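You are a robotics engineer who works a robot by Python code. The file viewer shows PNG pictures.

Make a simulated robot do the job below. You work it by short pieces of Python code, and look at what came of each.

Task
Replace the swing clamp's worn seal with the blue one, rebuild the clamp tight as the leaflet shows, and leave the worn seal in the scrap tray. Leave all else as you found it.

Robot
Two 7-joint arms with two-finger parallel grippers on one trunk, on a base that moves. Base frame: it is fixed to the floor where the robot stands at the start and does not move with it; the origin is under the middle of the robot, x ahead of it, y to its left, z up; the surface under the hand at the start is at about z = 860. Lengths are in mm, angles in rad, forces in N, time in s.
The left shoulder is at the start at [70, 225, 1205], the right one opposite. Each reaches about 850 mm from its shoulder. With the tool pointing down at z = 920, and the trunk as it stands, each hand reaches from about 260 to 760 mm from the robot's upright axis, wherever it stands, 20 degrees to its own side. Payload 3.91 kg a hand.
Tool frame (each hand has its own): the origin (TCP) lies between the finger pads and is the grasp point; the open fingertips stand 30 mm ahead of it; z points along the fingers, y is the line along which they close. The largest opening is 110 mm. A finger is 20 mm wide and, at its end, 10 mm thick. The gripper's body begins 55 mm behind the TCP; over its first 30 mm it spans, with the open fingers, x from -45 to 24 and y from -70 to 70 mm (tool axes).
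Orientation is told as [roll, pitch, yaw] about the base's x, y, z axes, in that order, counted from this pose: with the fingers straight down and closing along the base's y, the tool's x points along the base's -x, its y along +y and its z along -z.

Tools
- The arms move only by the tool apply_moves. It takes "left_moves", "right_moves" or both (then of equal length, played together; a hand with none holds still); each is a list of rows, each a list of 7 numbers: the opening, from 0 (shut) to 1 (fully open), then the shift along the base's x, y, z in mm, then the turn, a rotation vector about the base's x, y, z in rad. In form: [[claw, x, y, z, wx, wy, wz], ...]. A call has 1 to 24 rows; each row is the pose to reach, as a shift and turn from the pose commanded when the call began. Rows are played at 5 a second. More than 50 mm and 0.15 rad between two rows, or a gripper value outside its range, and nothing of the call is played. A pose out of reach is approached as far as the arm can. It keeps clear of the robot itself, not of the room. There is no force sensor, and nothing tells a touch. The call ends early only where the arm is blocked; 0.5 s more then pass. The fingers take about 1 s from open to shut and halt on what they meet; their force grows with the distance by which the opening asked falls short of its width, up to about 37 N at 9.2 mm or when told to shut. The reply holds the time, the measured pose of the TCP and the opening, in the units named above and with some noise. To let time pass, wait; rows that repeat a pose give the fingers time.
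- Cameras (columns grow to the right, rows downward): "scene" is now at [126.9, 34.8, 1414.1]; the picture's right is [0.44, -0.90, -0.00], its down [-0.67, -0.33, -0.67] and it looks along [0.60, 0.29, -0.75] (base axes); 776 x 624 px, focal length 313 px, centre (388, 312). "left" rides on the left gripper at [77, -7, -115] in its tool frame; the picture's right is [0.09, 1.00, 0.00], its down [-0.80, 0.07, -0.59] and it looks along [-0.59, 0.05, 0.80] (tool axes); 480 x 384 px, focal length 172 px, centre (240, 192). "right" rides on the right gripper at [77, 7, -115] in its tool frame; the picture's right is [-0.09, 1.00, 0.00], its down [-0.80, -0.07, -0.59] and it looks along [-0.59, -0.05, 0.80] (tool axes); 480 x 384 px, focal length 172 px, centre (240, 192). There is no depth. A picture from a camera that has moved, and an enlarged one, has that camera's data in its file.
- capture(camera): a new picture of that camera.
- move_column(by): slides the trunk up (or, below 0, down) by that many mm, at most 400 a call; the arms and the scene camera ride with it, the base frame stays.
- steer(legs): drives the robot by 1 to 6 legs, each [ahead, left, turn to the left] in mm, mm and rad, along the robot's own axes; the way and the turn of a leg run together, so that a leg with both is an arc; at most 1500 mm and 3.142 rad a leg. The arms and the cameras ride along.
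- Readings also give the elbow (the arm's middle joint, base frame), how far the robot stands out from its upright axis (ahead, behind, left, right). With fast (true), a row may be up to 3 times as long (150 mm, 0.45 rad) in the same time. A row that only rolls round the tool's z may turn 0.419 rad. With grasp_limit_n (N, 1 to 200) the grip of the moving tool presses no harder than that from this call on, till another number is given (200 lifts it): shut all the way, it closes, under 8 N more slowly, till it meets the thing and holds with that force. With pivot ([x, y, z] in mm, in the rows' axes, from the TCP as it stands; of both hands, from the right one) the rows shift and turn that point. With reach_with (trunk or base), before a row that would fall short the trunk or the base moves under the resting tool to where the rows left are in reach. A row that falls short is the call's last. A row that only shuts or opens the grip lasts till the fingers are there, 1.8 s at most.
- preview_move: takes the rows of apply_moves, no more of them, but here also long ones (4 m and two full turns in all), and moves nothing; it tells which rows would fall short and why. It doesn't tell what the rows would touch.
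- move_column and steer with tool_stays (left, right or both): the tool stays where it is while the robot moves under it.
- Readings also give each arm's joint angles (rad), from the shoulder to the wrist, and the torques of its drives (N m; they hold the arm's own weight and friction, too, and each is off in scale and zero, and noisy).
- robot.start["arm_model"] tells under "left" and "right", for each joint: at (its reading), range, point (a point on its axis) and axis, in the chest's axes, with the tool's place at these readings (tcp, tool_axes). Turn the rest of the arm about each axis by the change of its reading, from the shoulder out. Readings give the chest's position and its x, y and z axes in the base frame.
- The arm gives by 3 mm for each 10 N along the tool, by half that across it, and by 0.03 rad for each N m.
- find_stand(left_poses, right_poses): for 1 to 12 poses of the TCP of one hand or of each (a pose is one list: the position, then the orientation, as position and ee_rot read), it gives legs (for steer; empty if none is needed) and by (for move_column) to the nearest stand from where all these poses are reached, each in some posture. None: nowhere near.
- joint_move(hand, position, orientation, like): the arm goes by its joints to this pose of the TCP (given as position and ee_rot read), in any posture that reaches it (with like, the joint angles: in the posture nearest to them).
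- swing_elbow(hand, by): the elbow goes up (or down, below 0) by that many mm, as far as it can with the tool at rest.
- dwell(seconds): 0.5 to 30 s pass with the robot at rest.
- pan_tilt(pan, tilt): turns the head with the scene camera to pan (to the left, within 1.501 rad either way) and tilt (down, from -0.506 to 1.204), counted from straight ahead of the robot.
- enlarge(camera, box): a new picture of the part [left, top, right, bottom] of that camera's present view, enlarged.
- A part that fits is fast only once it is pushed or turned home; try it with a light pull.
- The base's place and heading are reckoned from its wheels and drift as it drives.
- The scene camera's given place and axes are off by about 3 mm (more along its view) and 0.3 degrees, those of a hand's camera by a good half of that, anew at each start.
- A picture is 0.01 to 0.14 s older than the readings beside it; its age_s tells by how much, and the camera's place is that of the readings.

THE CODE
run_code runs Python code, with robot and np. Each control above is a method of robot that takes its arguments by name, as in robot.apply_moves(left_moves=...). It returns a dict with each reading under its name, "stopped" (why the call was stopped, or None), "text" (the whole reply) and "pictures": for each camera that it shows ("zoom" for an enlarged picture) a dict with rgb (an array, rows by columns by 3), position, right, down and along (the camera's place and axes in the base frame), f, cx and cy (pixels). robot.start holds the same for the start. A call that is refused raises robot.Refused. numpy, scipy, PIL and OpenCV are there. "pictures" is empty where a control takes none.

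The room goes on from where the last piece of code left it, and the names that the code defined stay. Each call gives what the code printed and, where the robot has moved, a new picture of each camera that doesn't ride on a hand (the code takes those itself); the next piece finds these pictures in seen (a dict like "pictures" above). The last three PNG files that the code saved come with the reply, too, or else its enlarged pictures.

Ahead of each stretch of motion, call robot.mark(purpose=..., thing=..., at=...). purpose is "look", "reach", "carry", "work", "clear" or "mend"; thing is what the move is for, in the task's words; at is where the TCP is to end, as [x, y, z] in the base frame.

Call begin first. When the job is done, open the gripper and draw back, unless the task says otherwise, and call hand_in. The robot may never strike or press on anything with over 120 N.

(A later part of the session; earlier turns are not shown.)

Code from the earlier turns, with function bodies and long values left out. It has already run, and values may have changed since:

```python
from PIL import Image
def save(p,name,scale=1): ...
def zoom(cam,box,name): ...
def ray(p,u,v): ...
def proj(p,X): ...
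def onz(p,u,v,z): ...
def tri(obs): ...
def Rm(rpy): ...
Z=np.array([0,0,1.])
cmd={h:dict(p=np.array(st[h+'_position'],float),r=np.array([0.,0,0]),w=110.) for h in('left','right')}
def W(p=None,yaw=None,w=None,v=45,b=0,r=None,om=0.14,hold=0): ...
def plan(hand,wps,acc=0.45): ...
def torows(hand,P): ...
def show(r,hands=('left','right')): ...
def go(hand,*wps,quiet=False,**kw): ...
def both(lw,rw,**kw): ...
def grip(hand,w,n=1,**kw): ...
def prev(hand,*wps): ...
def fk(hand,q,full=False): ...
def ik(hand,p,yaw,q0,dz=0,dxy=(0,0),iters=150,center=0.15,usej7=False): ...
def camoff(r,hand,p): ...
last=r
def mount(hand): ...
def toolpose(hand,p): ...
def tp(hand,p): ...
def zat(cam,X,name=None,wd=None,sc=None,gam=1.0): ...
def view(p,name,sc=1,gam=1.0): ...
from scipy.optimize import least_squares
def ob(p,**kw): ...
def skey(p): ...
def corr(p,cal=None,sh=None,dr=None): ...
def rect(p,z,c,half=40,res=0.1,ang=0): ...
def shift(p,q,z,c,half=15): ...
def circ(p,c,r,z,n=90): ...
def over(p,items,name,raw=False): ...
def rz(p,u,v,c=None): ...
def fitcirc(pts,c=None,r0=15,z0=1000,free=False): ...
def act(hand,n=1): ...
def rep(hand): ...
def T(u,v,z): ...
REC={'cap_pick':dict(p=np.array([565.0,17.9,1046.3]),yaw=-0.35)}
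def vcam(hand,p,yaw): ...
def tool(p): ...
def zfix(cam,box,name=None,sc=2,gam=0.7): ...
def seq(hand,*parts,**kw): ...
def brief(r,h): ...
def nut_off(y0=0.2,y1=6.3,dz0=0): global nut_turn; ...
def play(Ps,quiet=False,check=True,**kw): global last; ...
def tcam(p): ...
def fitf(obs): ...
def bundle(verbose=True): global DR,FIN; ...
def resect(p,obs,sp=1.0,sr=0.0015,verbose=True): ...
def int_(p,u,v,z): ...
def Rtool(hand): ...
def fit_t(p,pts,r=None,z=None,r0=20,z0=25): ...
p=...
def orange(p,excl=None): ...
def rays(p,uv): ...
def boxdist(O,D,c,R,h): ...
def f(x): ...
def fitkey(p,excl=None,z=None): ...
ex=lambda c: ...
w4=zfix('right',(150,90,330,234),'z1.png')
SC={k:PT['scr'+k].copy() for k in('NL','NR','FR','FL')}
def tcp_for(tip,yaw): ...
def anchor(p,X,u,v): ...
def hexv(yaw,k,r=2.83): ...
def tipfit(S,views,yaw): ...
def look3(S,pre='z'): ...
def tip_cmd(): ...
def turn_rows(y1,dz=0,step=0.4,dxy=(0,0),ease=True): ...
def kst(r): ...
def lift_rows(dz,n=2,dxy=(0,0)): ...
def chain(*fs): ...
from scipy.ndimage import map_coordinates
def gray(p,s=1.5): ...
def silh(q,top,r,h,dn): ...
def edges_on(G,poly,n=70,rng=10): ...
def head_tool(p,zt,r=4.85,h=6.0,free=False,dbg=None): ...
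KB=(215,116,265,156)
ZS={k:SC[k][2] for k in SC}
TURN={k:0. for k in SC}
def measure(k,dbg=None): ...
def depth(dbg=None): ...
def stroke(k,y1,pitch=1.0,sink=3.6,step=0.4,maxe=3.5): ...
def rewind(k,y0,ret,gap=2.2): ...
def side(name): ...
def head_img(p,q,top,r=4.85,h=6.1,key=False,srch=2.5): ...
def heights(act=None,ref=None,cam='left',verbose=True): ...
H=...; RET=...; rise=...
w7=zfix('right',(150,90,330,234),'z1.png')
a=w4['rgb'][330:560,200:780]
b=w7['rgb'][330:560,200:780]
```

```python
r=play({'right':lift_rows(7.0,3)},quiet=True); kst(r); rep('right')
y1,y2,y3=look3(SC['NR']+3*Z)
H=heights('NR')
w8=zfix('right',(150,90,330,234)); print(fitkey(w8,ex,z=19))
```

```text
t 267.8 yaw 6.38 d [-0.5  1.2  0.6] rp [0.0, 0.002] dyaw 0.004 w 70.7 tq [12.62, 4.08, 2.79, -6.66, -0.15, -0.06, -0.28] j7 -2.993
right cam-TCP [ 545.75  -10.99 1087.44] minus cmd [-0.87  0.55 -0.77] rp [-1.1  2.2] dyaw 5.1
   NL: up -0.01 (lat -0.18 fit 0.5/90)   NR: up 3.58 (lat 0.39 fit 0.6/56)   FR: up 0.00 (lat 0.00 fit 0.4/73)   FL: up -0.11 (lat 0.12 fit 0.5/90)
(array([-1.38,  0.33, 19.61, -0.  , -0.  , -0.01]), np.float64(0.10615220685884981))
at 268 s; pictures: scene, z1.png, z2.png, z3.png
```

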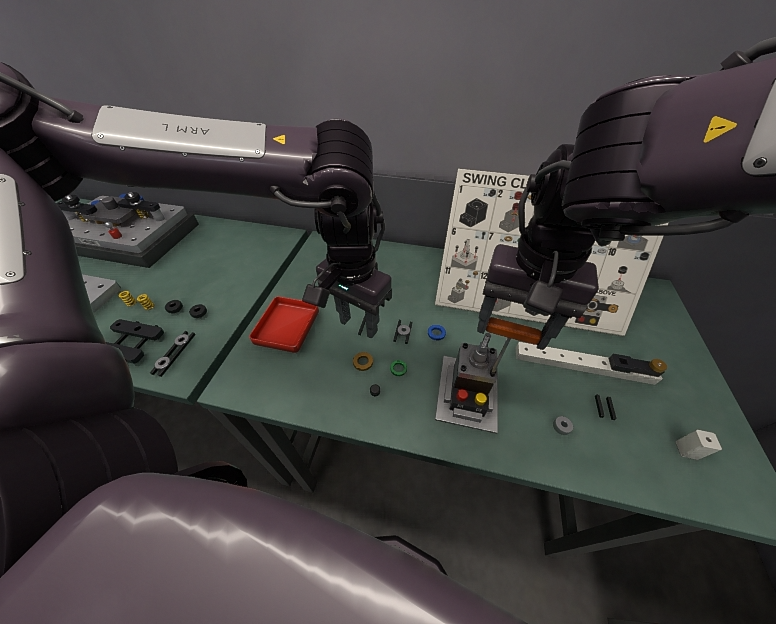

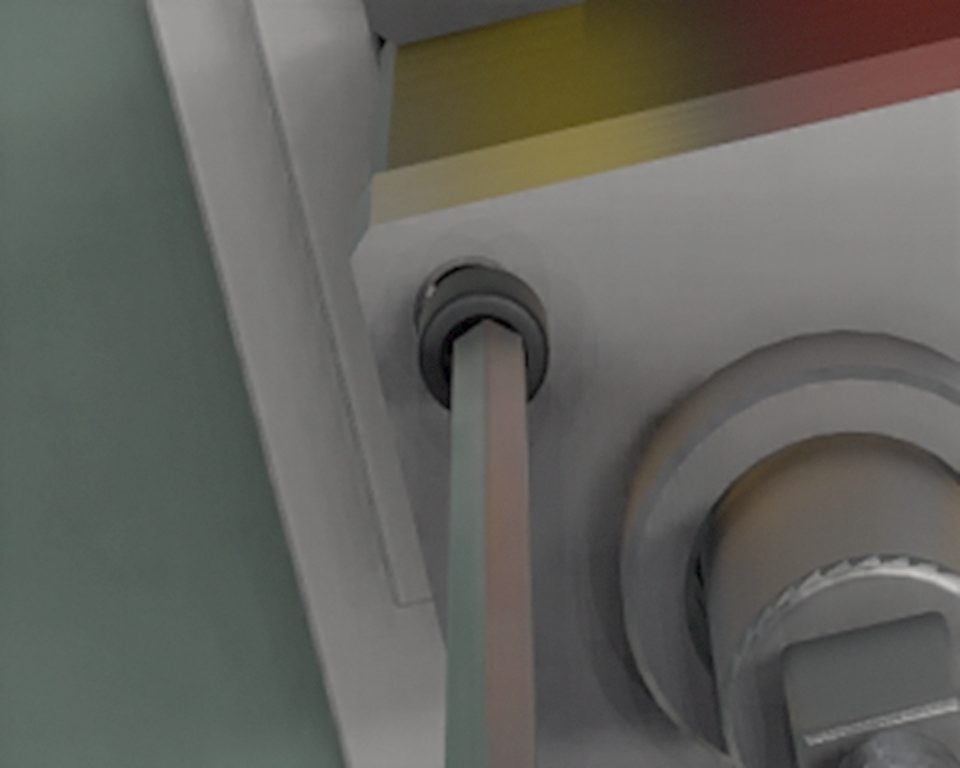

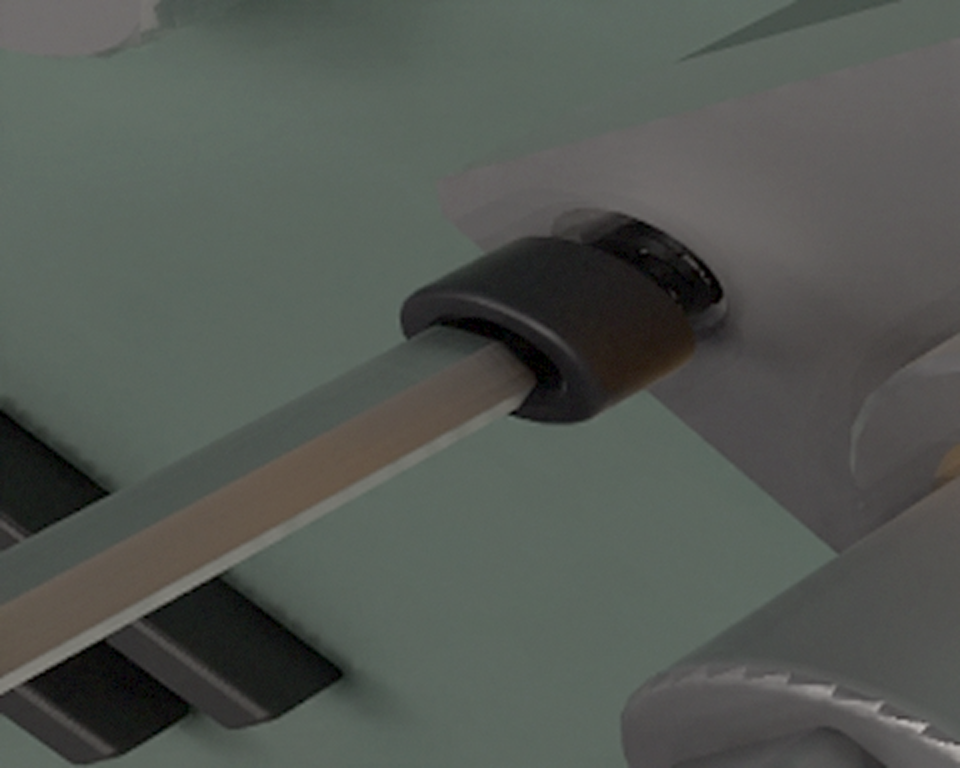

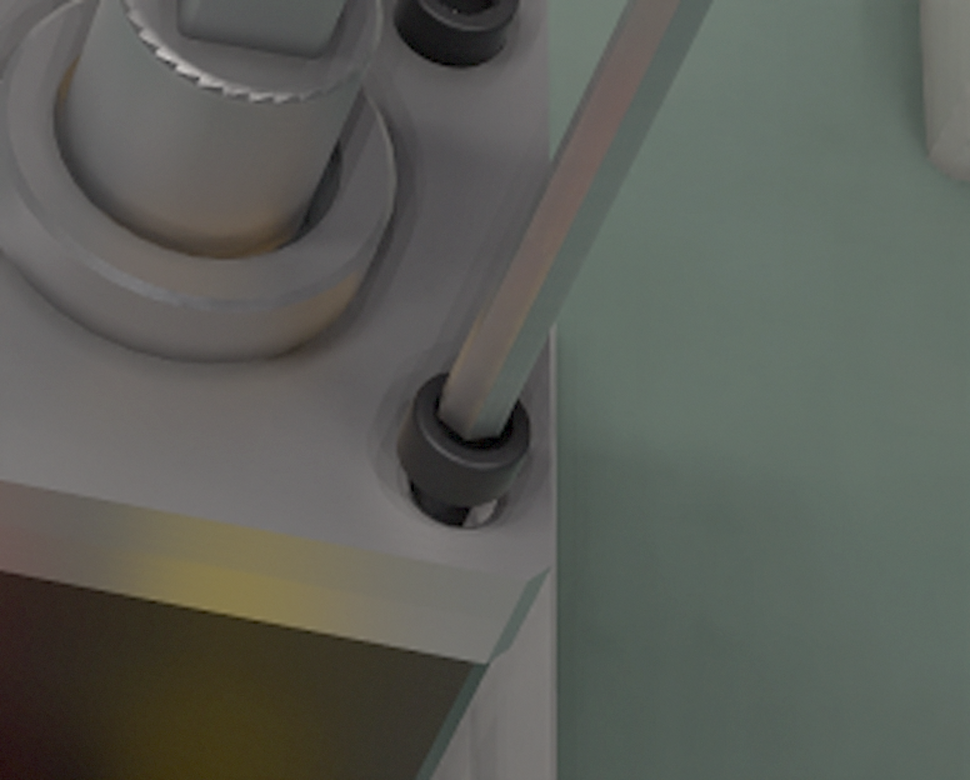

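```python
S_=SC['NR']+[0.3,0.5,3.5]
x,e=tipfit(S_,[(y1,(484,356),{0:(489,320),1:(455,342),-1:(523,337)}),(y2,(494,355),{0:(437,326),-1:(497,341),-2:(533,380)}),(y3,(470,421),{0:(468,440),-1:(440,417),1:(502,432)})],6.38); print(x,e)
for zt in (127.5,128.5):
    v=np.array([int_(y1,u,v,zt) for u,v in((489,320),(455,342),(523,337))]); print(zt,v.tolist())
za=(act('right')[0][2]+last['right_position'][2]+cmd['right']['p'][2])/3; print('tip z in tool',za-(S_[2]+x[2]))
```

```text
[-0.09  0.32  1.23  0.    2.79] 0.4534396550171295
127.5 [[0.7845919619879993, 0.22750761246591722, 127.5], [-0.5966395063920942, -2.392996339495138, 127.5], [-0.6598287601691908, 2.6084819186702535, 127.5]]
128.5 [[0.4702777729410741, 0.20399276308558711, 128.5], [-0.9166335404419499, -2.4272871208010365, 128.5], [-0.9800826385503711, 2.5947580169513373, 128.5]]
tip z in tool 128.13417850112
at 268 s; pictures: none, as the robot has not moved
```

```python
KT=np.array([-2.3,0.1,128.3]); KREF=KT[:2]+[-0.1,0]; ZS['NR']=SC['NR'][2]+3.55
def tip_seen(p):
    q=tcam(p); G=gray(p,1.0); a=KT+[2.8,0,0]; b=KT+[1.4,-2.5,0]; c_=KT+[1.4,2.5,0]
    segs=[(b-[0,0,9],b),(b,a),(a,c_),(c_,c_-[0,0,9])]; P=[];N=[]; cen=proj(q,KT-[0,0,4])
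    for s,e in segs:
        A,B=proj(q,s),proj(q,e); t=(B-A)/np.linalg.norm(B-A); n=np.array([t[1],-t[0]]); n*=np.sign(((A+B)/2-cen)@n)
        for f_ in np.linspace(0.1,0.9,9): P.append(A+(B-A)*f_); N.append(n)
    P=np.array(P)-0.5;N=np.array(N); best=None
    for du in np.arange(-16,16.1,1):
        for dv in np.arange(-22,22.1,1):
            A=P+[du,dv]+2*N; B=P+[du,dv]-2*N
            v=np.clip(map_coordinates(G,[B[:,1],B[:,0]],order=1)-map_coordinates(G,[A[:,1],A[:,0]],order=1),-5,35).mean()
            if best is None or v>best[0]: best=(v,du,dv)
    return onz(q,*(proj(q,KT)+best[1:]),KT[2])[:2]-KT[:2],best[0]
print(tip_seen(y1))
HOV=[]
def measure(k,dbg=None):
    p=zfix('right',KB,gam=0.6); P,R=toolpose('right',p); HOV.append(p)
    za=(P[2]+last['right_position'][2]+cmd['right']['p'][2])/3
    zt=za-ZS[k]; x,n,res=head_tool(p,zt,dbg=dbg); ts,q_=tip_seen(p)
    if np.abs(ts).max()>0.45 or q_<12: print('   tip shift',ts,round(q_,1))
    e=Rtool('right')@np.r_[x[:2]-KREF,0]
    if np.abs(ts).max()>0.6 and q_>=12: view(p,'z1.png'); raise RuntimeError('key moved')
    return e,zt-KT[2],n,res,p
def depth(dbg=None):
    p=zfix('right',KB,gam=0.6); x,n,res=head_tool(p,KT[2]-3,dbg=dbg)
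    return 3.0-(x[0]-KREF[0])/0.32,x[1]-KREF[1],p
def key_out(k,sgn,gap=3.6):
    y=cmd['right']['r'][2]
    P=chain(lambda:turn_rows(y-sgn*0.05),lambda:lift_rows(ZS[k]+gap-tip_cmd()[2],2))
    r=play({'right':P},quiet=True); P_,R=act('right'); dz=(P_[2]+r['right_position'][2])/2-cmd['right']['p'][2]
    if dz<-2.2: kst(r); raise RuntimeError('key may be stuck')
    return dz
def wind(k,y0,ret,gap=2.4):
    t=tip_cmd(); P=turn_rows(y0,dxy=SC[k][:2]-ret-t[:2]); n=len(P)
    P[:,2]+=(ZS[k]+gap-t[2])*np.clip((np.arange(n)+1-(n-3))/3,0,1)
    return play({'right':P},quiet=True)
robot.mark(purpose='work',thing='near left cover screw',at=tcp_for(SC['NL']-3*Z,0.7).tolist())
P=lift_rows(3.5,1); c0=dict(cmd['right']); cmd['right']=dict(p=P[-1,:3].copy(),r=P[-1,3:6].copy(),w=0.)
t=tip_cmd(); print(t); Q=turn_rows(0.70,dxy=SC['NL'][:2]-np.array([-1.0,0.3])-t[:2]); n=len(Q); Q[:,2]+=(ZS['NL']+2.6-t[2])*np.clip((np.arange(n)+1-(n-4))/4,0,1); cmd['right']=c0
r=play({'right':np.vstack([P,Q])},quiet=True); kst(r)
e,gap,n,res,p=measure('NL',dbg='z1.png'); print(e,gap,n,res,tip_seen(p))
y2=zat('left',SC['NL']+3*Z,'z2.png',wd=50,gam=0.6); y3=zat('scene',SC['NL']+3*Z,'z3.png',wd=40,sc=1.25,gam=0.6)
```

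```text
(array([ 0.08, -0.07]), np.float32(34.56775))
[548.89 -11.22 963.41]
Traceback (most recent call last):
  File "code85", line 41, in <module>
    r=play({'right':np.vstack([P,Q])},quiet=True); kst(r)
  File "code39", line 13, in play
    r=robot.apply_moves(**a,**kw); last=r
Refused: row 2 steps farther than a row can; nothing moved
at 268 s; pictures: scene
```

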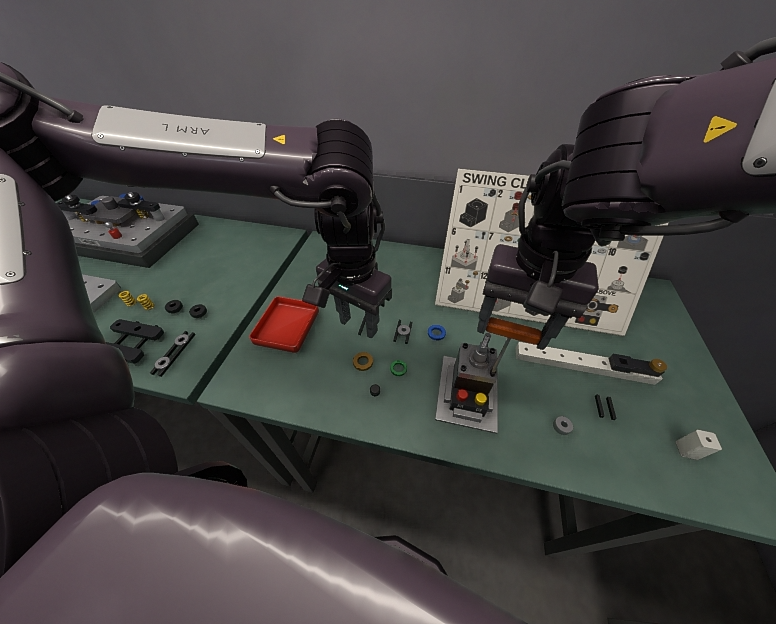

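```python
def kplay(P,**kw):
    try: return play({'right':P},quiet=True,**kw)
    except robot.Refused as ex_:
        print('   (fast rows)'); return play({'right':P},quiet=True,fast=True,**kw)
r=play({'right':np.vstack([P,Q])},quiet=True,fast=True); kst(r)
e,gap,n,res,p=measure('NL',dbg='z1.png'); print(e,gap,n,res,tip_seen(p))
y2=zat('left',SC['NL']+3*Z,'z2.png',wd=50,gam=0.6); y3=zat('scene',SC['NL']+3*Z,'z3.png',wd=40,sc=1.25,gam=0.6)
```

```text
t 271.8 yaw 0.7 d [ 0.  -0.2  1.8] rp [-0.002, 0.001] dyaw 0.002 w 70.7 tq [11.69, 2.48, 4.95, -3.67, 0.11, -0.19, -0.15] j7 2.416
   tip shift [1.62 0.06] 28.8
Traceback (most recent call last):
  File "code86", line 6, in <module>
    e,gap,n,res,p=measure('NL',dbg='z1.png'); print(e,gap,n,res,tip_seen(p))
                  ~~~~~~~^^^^^^^^^^^^^^^^^^^
  File "code85", line 23, in measure
    if np.abs(ts).max()>0.6 and q_>=12: view(p,'z1.png'); raise RuntimeError('key moved')
                                                          ^^^^^^^^^^^^^^^^^^^^^^^^^^^^^^^
RuntimeError: key moved
at 272 s; pictures: scene, z1.png
```

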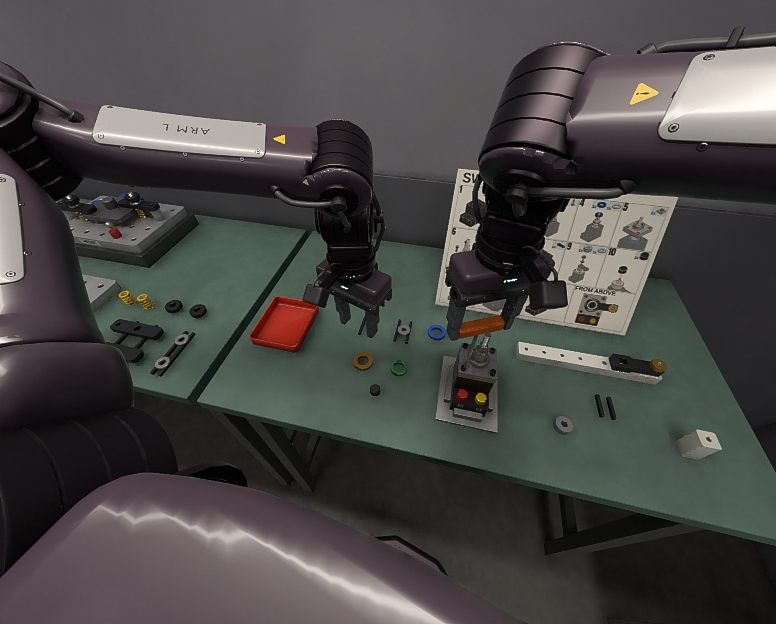

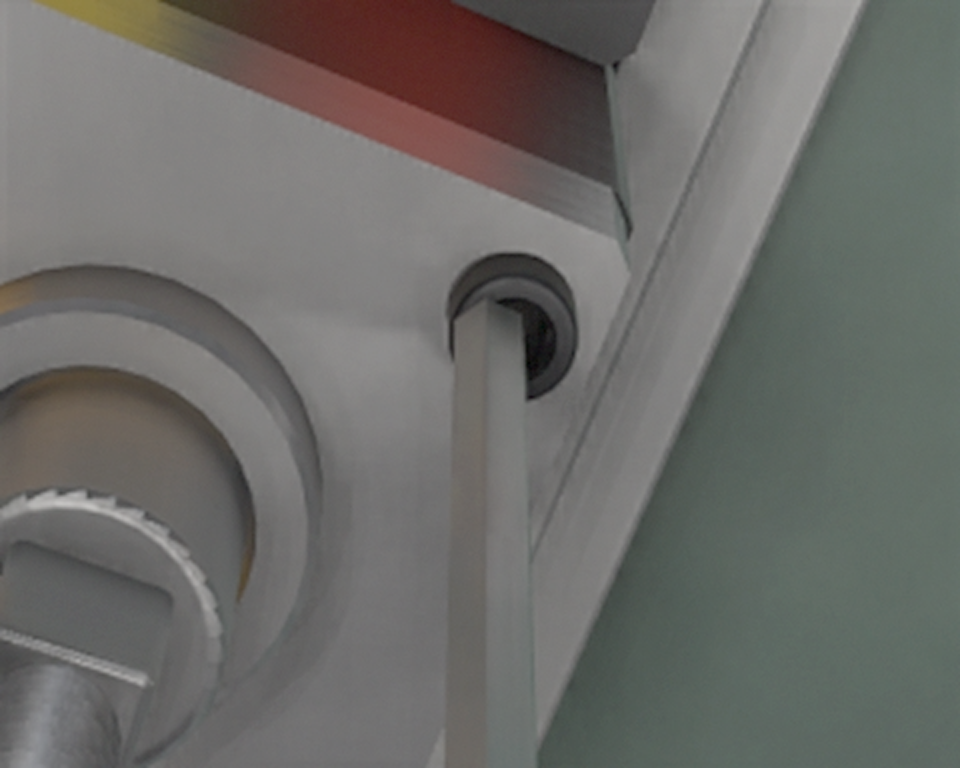

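```python
w9=zfix('right',(150,90,330,234),'z1.png'); print(fitkey(w9,ex,z=23))
y2=zat('left',SC['NL']+3*Z,'z2.png',wd=50,gam=0.6); y3=zat('scene',T(-20,20,1040),'z3.png',wd=110,sc=1.25,gam=0.6)
print(last['text'])
for i,p in enumerate(HOV): print(tip_seen(p))
```

```text
(array([-0.83,  0.1 , 23.83, -0.  , -0.  , -0.  ]), np.float64(0.1210976898554053))
t: 271.8
left_position: [518.5, 231.1, 1005.9]
left_ee_rot: [-0.003, 0.004, -0.103]
left_gripper_width: 47.6
left_joint angles: [2.244, 0.915, -2.161, 2.065, -1.356, 0.33, 2.536]
left_joint torques: [11.89, -4.15, 7.16, -3.45, 0.04, 0.02, 0.03]
left_elbow: [324.0, 441.2, 1319.0]
right_position: [534.9, 32.9, 1087.9]
right_ee_rot: [-0.002, 0.001, 0.702]
right_gripper_width: 70.7
right_joint angles: [2.295, 0.047, -1.944, 1.602, -1.215, 0.71, 2.416]
right_joint torques: [11.69, 2.48, 4.95, -3.67, 0.11, -0.19, -0.15]
right_elbow: [395.4, -229.6, 1397.8]
right joints allow a turn about the tool's z of: [0.698, -5.934]
trunk travel left (down, up): [-700.0, 240.0]
robot x, y, heading: [96.0, -11.6, -0.001]
stands out: [495.0, 265.0, 531.0, 288.0]
chest position: [99.7, -9.9, 1206.2]
chest axes: [[1.0, -0.0007, -0.0033], [0.0007, 1.0, -0.0013], [0.0033, 0.0013, 1.0]]
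head pan, tilt: [0.454, 0.838]
(array([1.62, 0.06]), np.float32(28.845345))
at 272 s; pictures: z1.png, z2.png, z3.png
```

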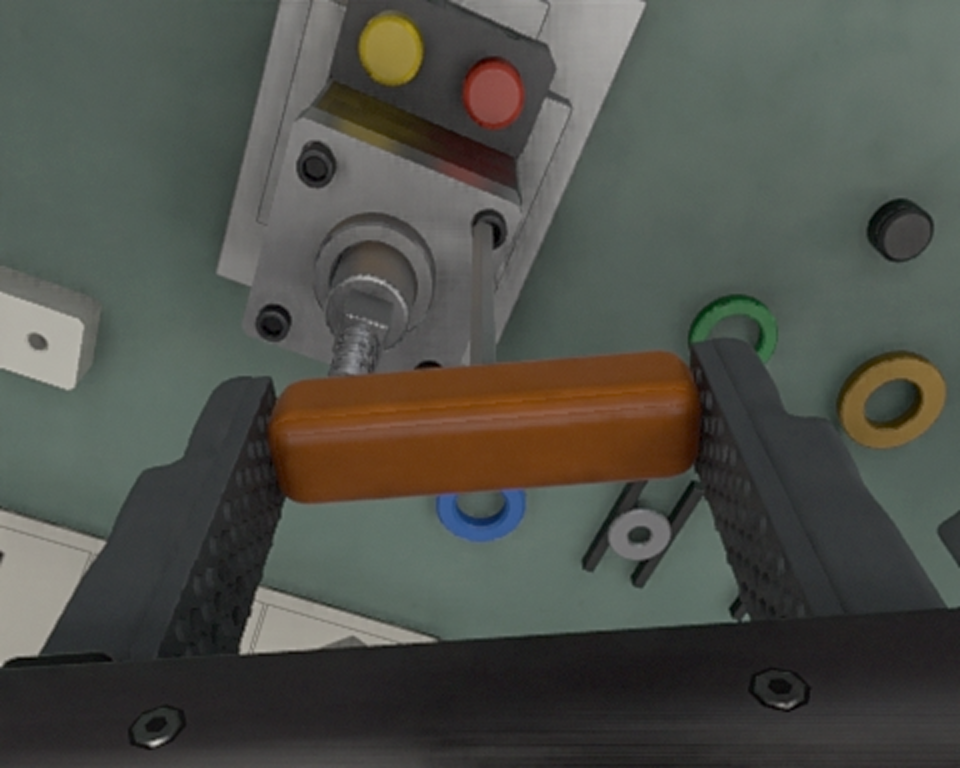

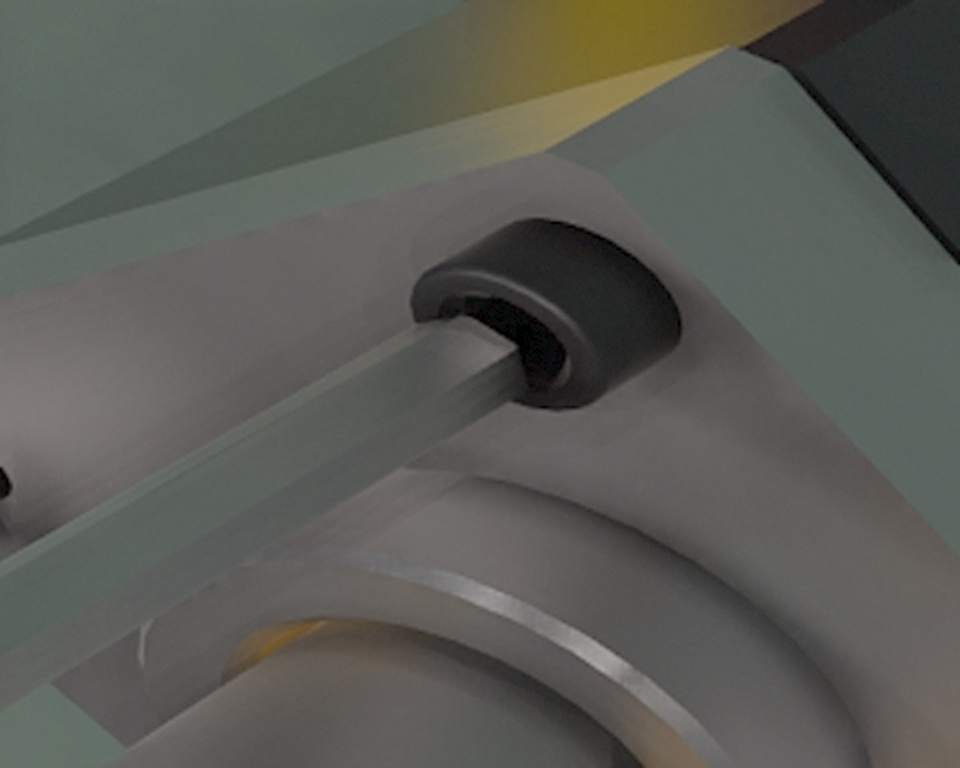

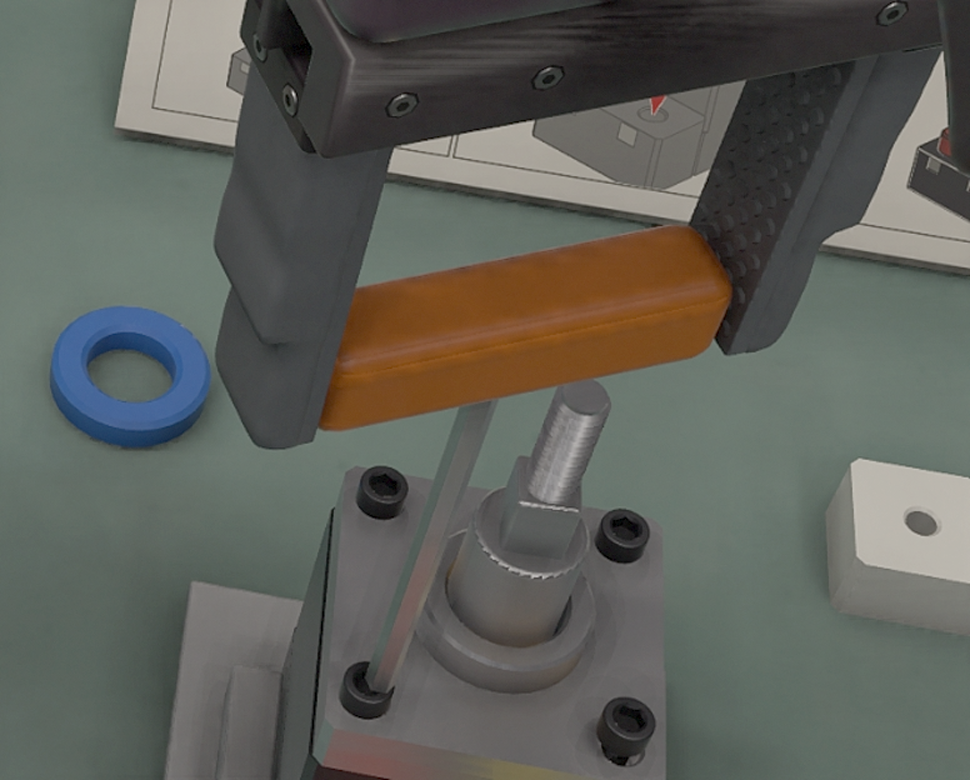

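```python
zt=132.6; p=HOV[-1]
v=np.array([int_(p,u,v,zt) for u,v in((487,297),(454,319),(522,315))]); print(v)
KT=np.array([(v[0,0]-2.8+v[1,0]-1.4+v[2,0]-1.4)/3,v[:,1].mean(),zt]); KREF=KT[:2]+[-0.1,0]; print(KT,tip_seen(p))
x,n,res=head_tool(p,zt); e=Rtool('right')@np.r_[x[:2]-KREF,0]; print(x,n,res,e)
robot.mark(purpose='mend',thing='hex key slipped in the fingers',at=(cmd['right']['p']+e+[0,0,-22]).tolist())
P=chain(lambda:lift_rows(2.6,1),lambda:lift_rows(0,2,e[:2]))
r=kplay(P); kst(r)
p=zfix('right',KB,'z1.png',gam=0.6); x,n,res=head_tool(p,zt+0.8); print(tip_seen(p),x,n,res,Rtool('right')@np.r_[x[:2]-KREF,0])
y2=zat('left',SC['NL']+3*Z,'z2.png',wd=50,gam=0.6)
```

```text
[[  0.88   0.1  132.6 ]
 [ -0.52  -2.49 132.6 ]
 [ -0.66   2.59 132.6 ]]
[ -1.97   0.07 132.6 ] (array([-0.07, -0.01]), np.float32(28.851498))
[-2.5   1.79  4.85  6.  ] 43 0.471625182596199 [-0.78  1.59  0.  ]
t 272.5 yaw 0.7 d [ 0.3  0.2 -0.7] rp [0.001, -0.001] dyaw 0.001 w 70.7 tq [14.23, 3.3, 6.35, -4.2, -0.2, -0.19, -0.3] j7 2.421
(array([-0.07, -0.01]), np.float32(31.685184)) [-2.43 -0.5   4.85  6.  ] 55 0.46439474401336156 [ 0.64 -0.2   0.  ]
at 273 s; pictures: scene, z1.png, z2.png
```

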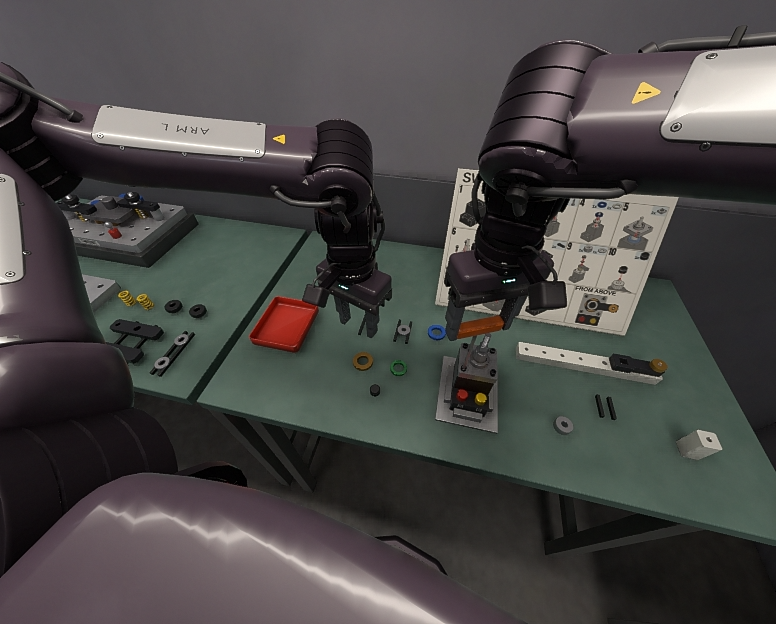

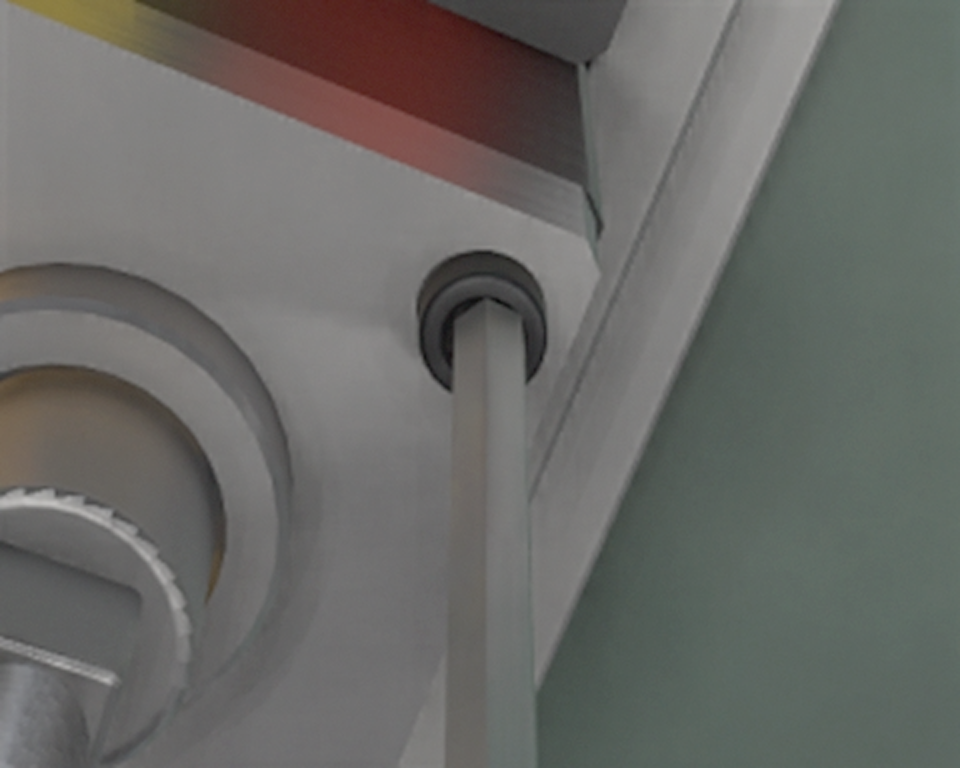

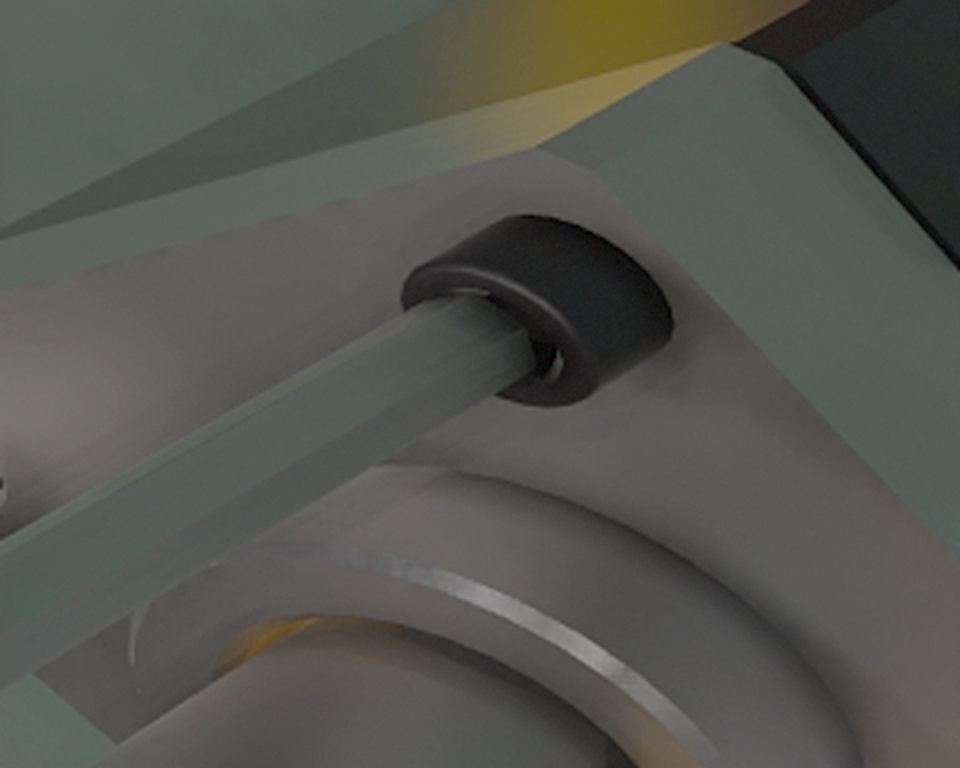

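```python
e=Rtool('right')@np.array([-0.1,-0.5,0])
P=chain(lambda:lift_rows(-0.5,1,e[:2]),lambda:lift_rows(-3.6,2),lambda:turn_rows(0.78,step=0.04))
r=kplay(P); kst(r); d,s_,p=depth(); print(d,s_,tip_cmd()); view(p,'z1.png')
```

```text
t 274.2 yaw 0.78 d [-1.1  0.9  0.7] rp [0.001, -0.002] dyaw 0.004 w 70.7 tq [13.89, 1.9, 5.65, -3.94, -0.15, 0.07, -0.21] j7 2.347
2.711141586552754 -0.11665950220258073 [535.93  35.71 951.98]
at 274 s; pictures: scene, z1.png
```

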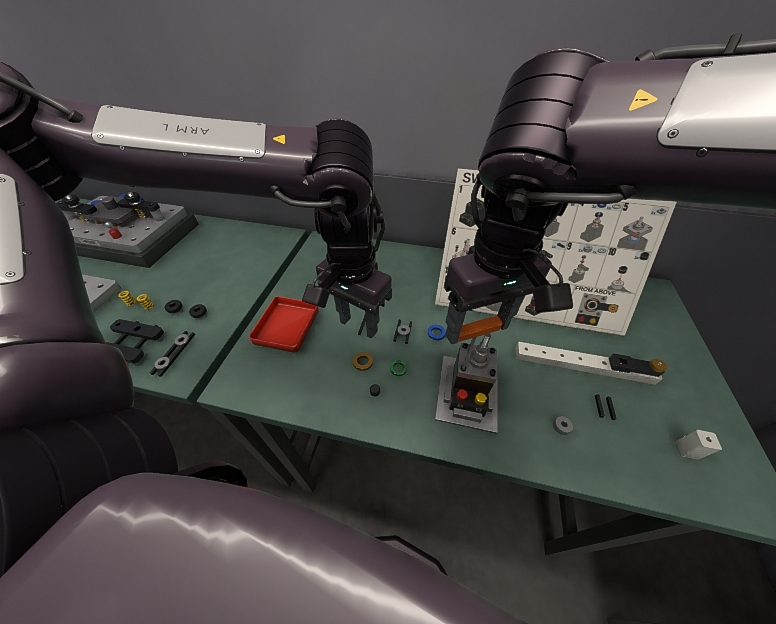

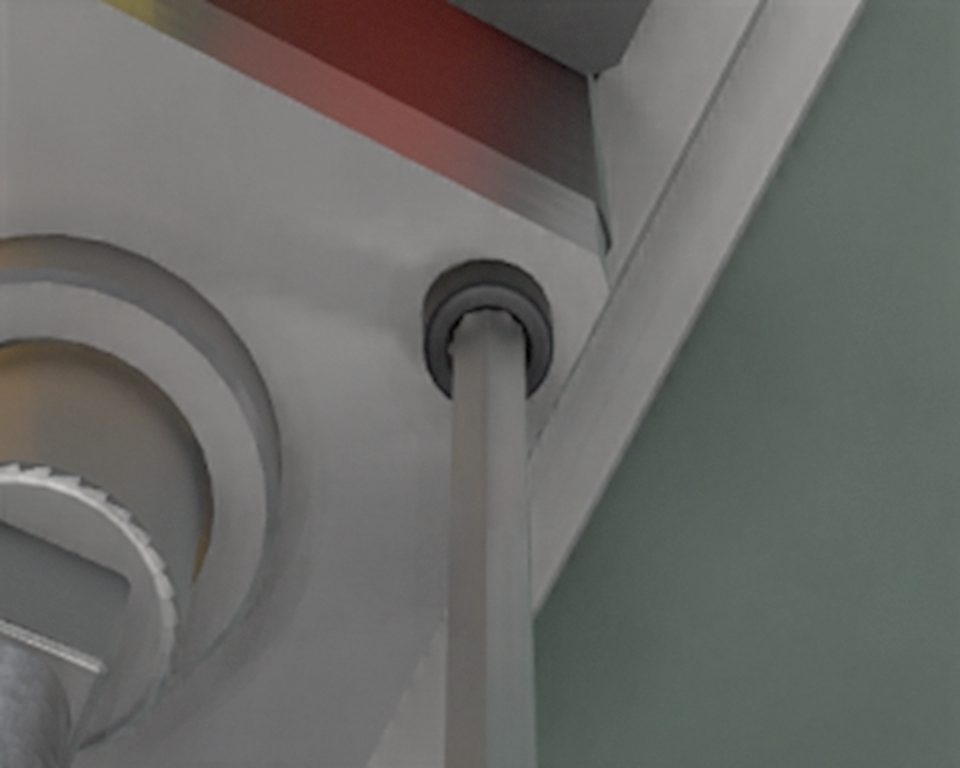

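```python
r=grip('right',0,n=2,grasp_limit_n=2)
if r['right_gripper_width']>71.2:
    r=kplay(lift_rows(-6,3)); kst(r)
w10=zfix('right',(150,90,330,234),'z1.png'); print(fitkey(w10,ex,z=18))
p=zfix('right',KB,'z2.png',gam=0.6)
```

```text
right t 275.4 p [533.4, 35.2, 1085.3] d [-1.2  0.9  0.7] rot [0.003, -0.002, 0.784] w 71.8 
   q [2.292, 0.052, -1.946, 1.616, -1.199, 0.7, 2.346] tq [13.06, 3.15, 5.9, -4.33, 0.01, -0.12, -0.25]
t 276.6 yaw 0.78 d [-0.2  1.   1.3] rp [0.003, 0.004] dyaw 0.004 w 71.8 tq [12.87, 3.31, 5.58, -3.33, -0.03, -0.2, -0.21] j7 2.346
(array([-0.71,  0.21, 18.34,  0.  , -0.  , -0.  ]), np.float64(0.09869737221860989))
at 277 s; pictures: scene, z1.png, z2.png
```

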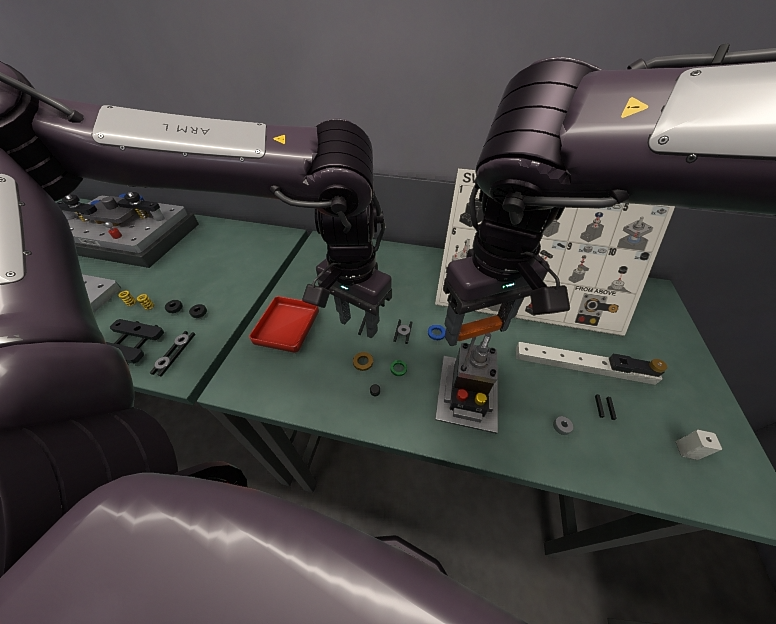

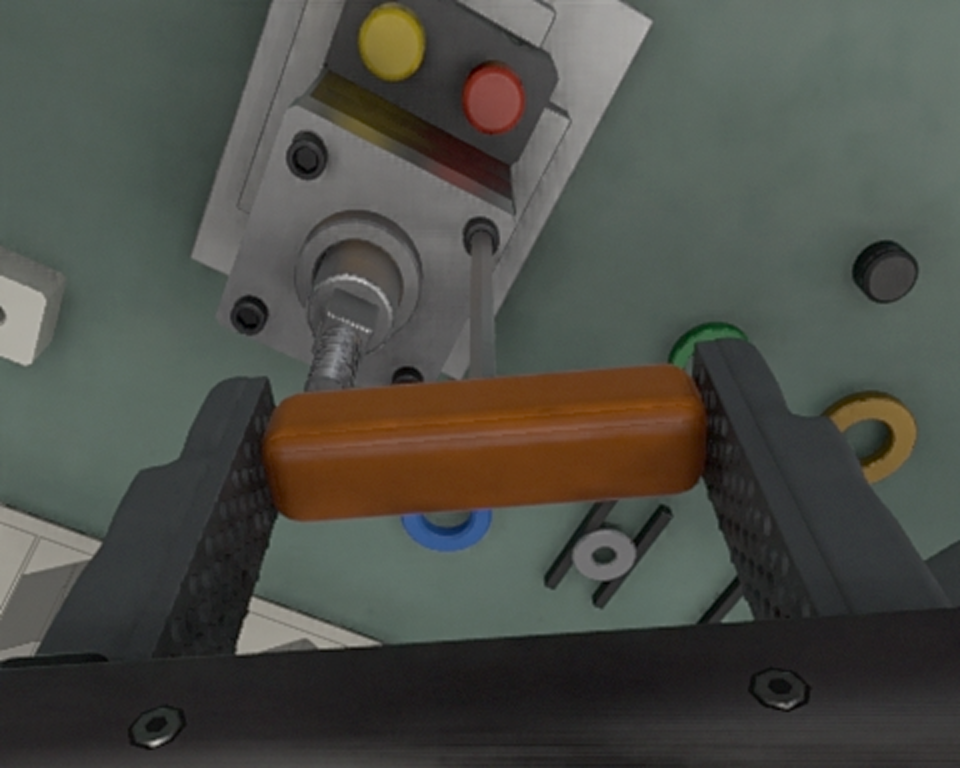

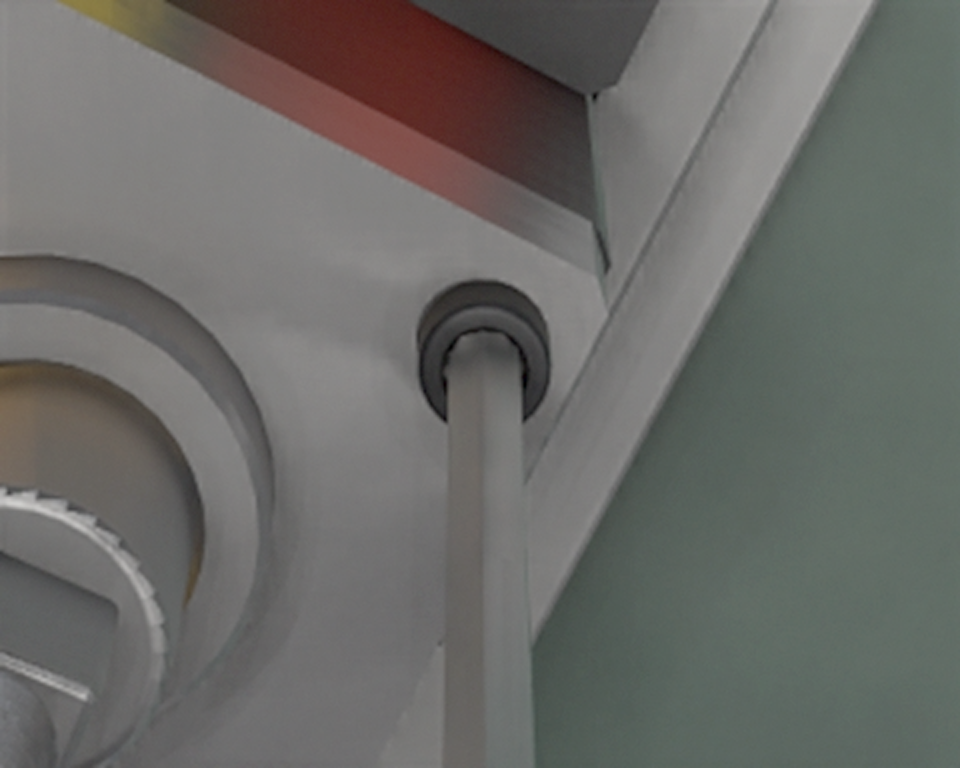

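```python
import inspect
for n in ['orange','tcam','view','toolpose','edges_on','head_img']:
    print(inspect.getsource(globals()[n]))
print(ex)
for k,v in REC.items(): print(k,v)
p=zfix('right',(120,60,360,252),'z1.png',sc=2)
p2=zat('left',np.r_[SC['NL'][:2],1010],'z2.png',wd=330,sc=2)
p3=zat('scene',np.r_[SC['NL'][:2],1000],'z3.png',wd=220,sc=1.25)
```

```text
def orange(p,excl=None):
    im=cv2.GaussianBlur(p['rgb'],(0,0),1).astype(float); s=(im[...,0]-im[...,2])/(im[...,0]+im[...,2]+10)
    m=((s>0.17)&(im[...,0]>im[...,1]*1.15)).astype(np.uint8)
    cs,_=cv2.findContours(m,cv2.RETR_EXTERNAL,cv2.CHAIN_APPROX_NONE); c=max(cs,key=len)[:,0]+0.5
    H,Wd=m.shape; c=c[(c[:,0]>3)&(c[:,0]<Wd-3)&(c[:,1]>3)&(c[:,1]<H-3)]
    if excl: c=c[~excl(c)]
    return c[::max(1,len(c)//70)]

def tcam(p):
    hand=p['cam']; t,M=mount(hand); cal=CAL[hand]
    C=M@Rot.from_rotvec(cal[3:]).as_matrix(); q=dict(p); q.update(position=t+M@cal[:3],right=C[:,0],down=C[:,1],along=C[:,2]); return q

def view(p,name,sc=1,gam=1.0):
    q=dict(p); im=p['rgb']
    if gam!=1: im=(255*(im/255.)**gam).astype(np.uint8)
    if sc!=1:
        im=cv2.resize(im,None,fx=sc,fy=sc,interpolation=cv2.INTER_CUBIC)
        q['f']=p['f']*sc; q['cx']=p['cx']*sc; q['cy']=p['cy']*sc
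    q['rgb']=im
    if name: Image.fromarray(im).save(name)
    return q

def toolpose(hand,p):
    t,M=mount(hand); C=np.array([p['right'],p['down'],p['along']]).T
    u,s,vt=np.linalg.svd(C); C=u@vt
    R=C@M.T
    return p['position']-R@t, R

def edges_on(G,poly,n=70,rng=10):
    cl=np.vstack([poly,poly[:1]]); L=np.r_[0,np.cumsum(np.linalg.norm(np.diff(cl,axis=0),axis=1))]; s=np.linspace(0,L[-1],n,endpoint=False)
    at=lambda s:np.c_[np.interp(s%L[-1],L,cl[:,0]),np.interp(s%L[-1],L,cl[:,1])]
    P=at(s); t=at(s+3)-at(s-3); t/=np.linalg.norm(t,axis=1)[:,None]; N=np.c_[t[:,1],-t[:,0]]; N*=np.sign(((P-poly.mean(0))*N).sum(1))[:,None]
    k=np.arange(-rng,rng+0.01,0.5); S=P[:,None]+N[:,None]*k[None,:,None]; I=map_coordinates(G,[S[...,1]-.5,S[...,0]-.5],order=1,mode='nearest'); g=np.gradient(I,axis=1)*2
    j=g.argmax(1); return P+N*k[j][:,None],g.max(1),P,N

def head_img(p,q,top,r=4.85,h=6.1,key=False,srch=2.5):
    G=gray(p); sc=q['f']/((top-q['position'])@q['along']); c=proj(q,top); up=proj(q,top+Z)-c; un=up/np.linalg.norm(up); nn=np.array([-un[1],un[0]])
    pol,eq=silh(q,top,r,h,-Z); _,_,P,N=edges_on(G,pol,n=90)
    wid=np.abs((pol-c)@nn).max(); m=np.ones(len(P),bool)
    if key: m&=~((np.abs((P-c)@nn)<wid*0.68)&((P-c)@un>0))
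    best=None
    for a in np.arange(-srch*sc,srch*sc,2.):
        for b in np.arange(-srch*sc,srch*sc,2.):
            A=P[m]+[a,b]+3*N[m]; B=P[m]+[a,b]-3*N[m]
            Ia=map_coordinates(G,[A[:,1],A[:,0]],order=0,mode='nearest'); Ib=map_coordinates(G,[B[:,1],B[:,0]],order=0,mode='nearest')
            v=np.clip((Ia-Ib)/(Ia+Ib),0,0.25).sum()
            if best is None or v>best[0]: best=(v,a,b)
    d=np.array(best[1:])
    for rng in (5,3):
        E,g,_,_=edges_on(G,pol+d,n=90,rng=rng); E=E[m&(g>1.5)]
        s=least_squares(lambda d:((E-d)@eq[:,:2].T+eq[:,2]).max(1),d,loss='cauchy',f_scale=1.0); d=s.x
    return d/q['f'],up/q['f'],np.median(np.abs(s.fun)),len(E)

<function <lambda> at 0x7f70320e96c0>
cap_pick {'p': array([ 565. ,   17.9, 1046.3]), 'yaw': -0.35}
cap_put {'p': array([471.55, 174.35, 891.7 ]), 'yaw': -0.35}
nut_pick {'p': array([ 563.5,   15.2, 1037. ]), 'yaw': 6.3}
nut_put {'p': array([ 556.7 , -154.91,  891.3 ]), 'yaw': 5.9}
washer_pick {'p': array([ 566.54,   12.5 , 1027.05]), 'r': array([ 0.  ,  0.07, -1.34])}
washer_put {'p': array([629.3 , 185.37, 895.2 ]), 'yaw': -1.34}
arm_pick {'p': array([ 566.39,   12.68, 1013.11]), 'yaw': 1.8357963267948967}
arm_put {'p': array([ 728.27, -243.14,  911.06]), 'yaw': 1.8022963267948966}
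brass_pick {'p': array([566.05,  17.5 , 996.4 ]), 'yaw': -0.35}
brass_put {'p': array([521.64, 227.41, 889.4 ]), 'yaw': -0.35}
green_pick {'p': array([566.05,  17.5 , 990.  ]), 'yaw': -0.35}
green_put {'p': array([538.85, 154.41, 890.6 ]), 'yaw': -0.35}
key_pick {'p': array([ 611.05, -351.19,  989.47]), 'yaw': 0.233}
at 277 s; pictures: z1.png, z2.png, z3.png
```

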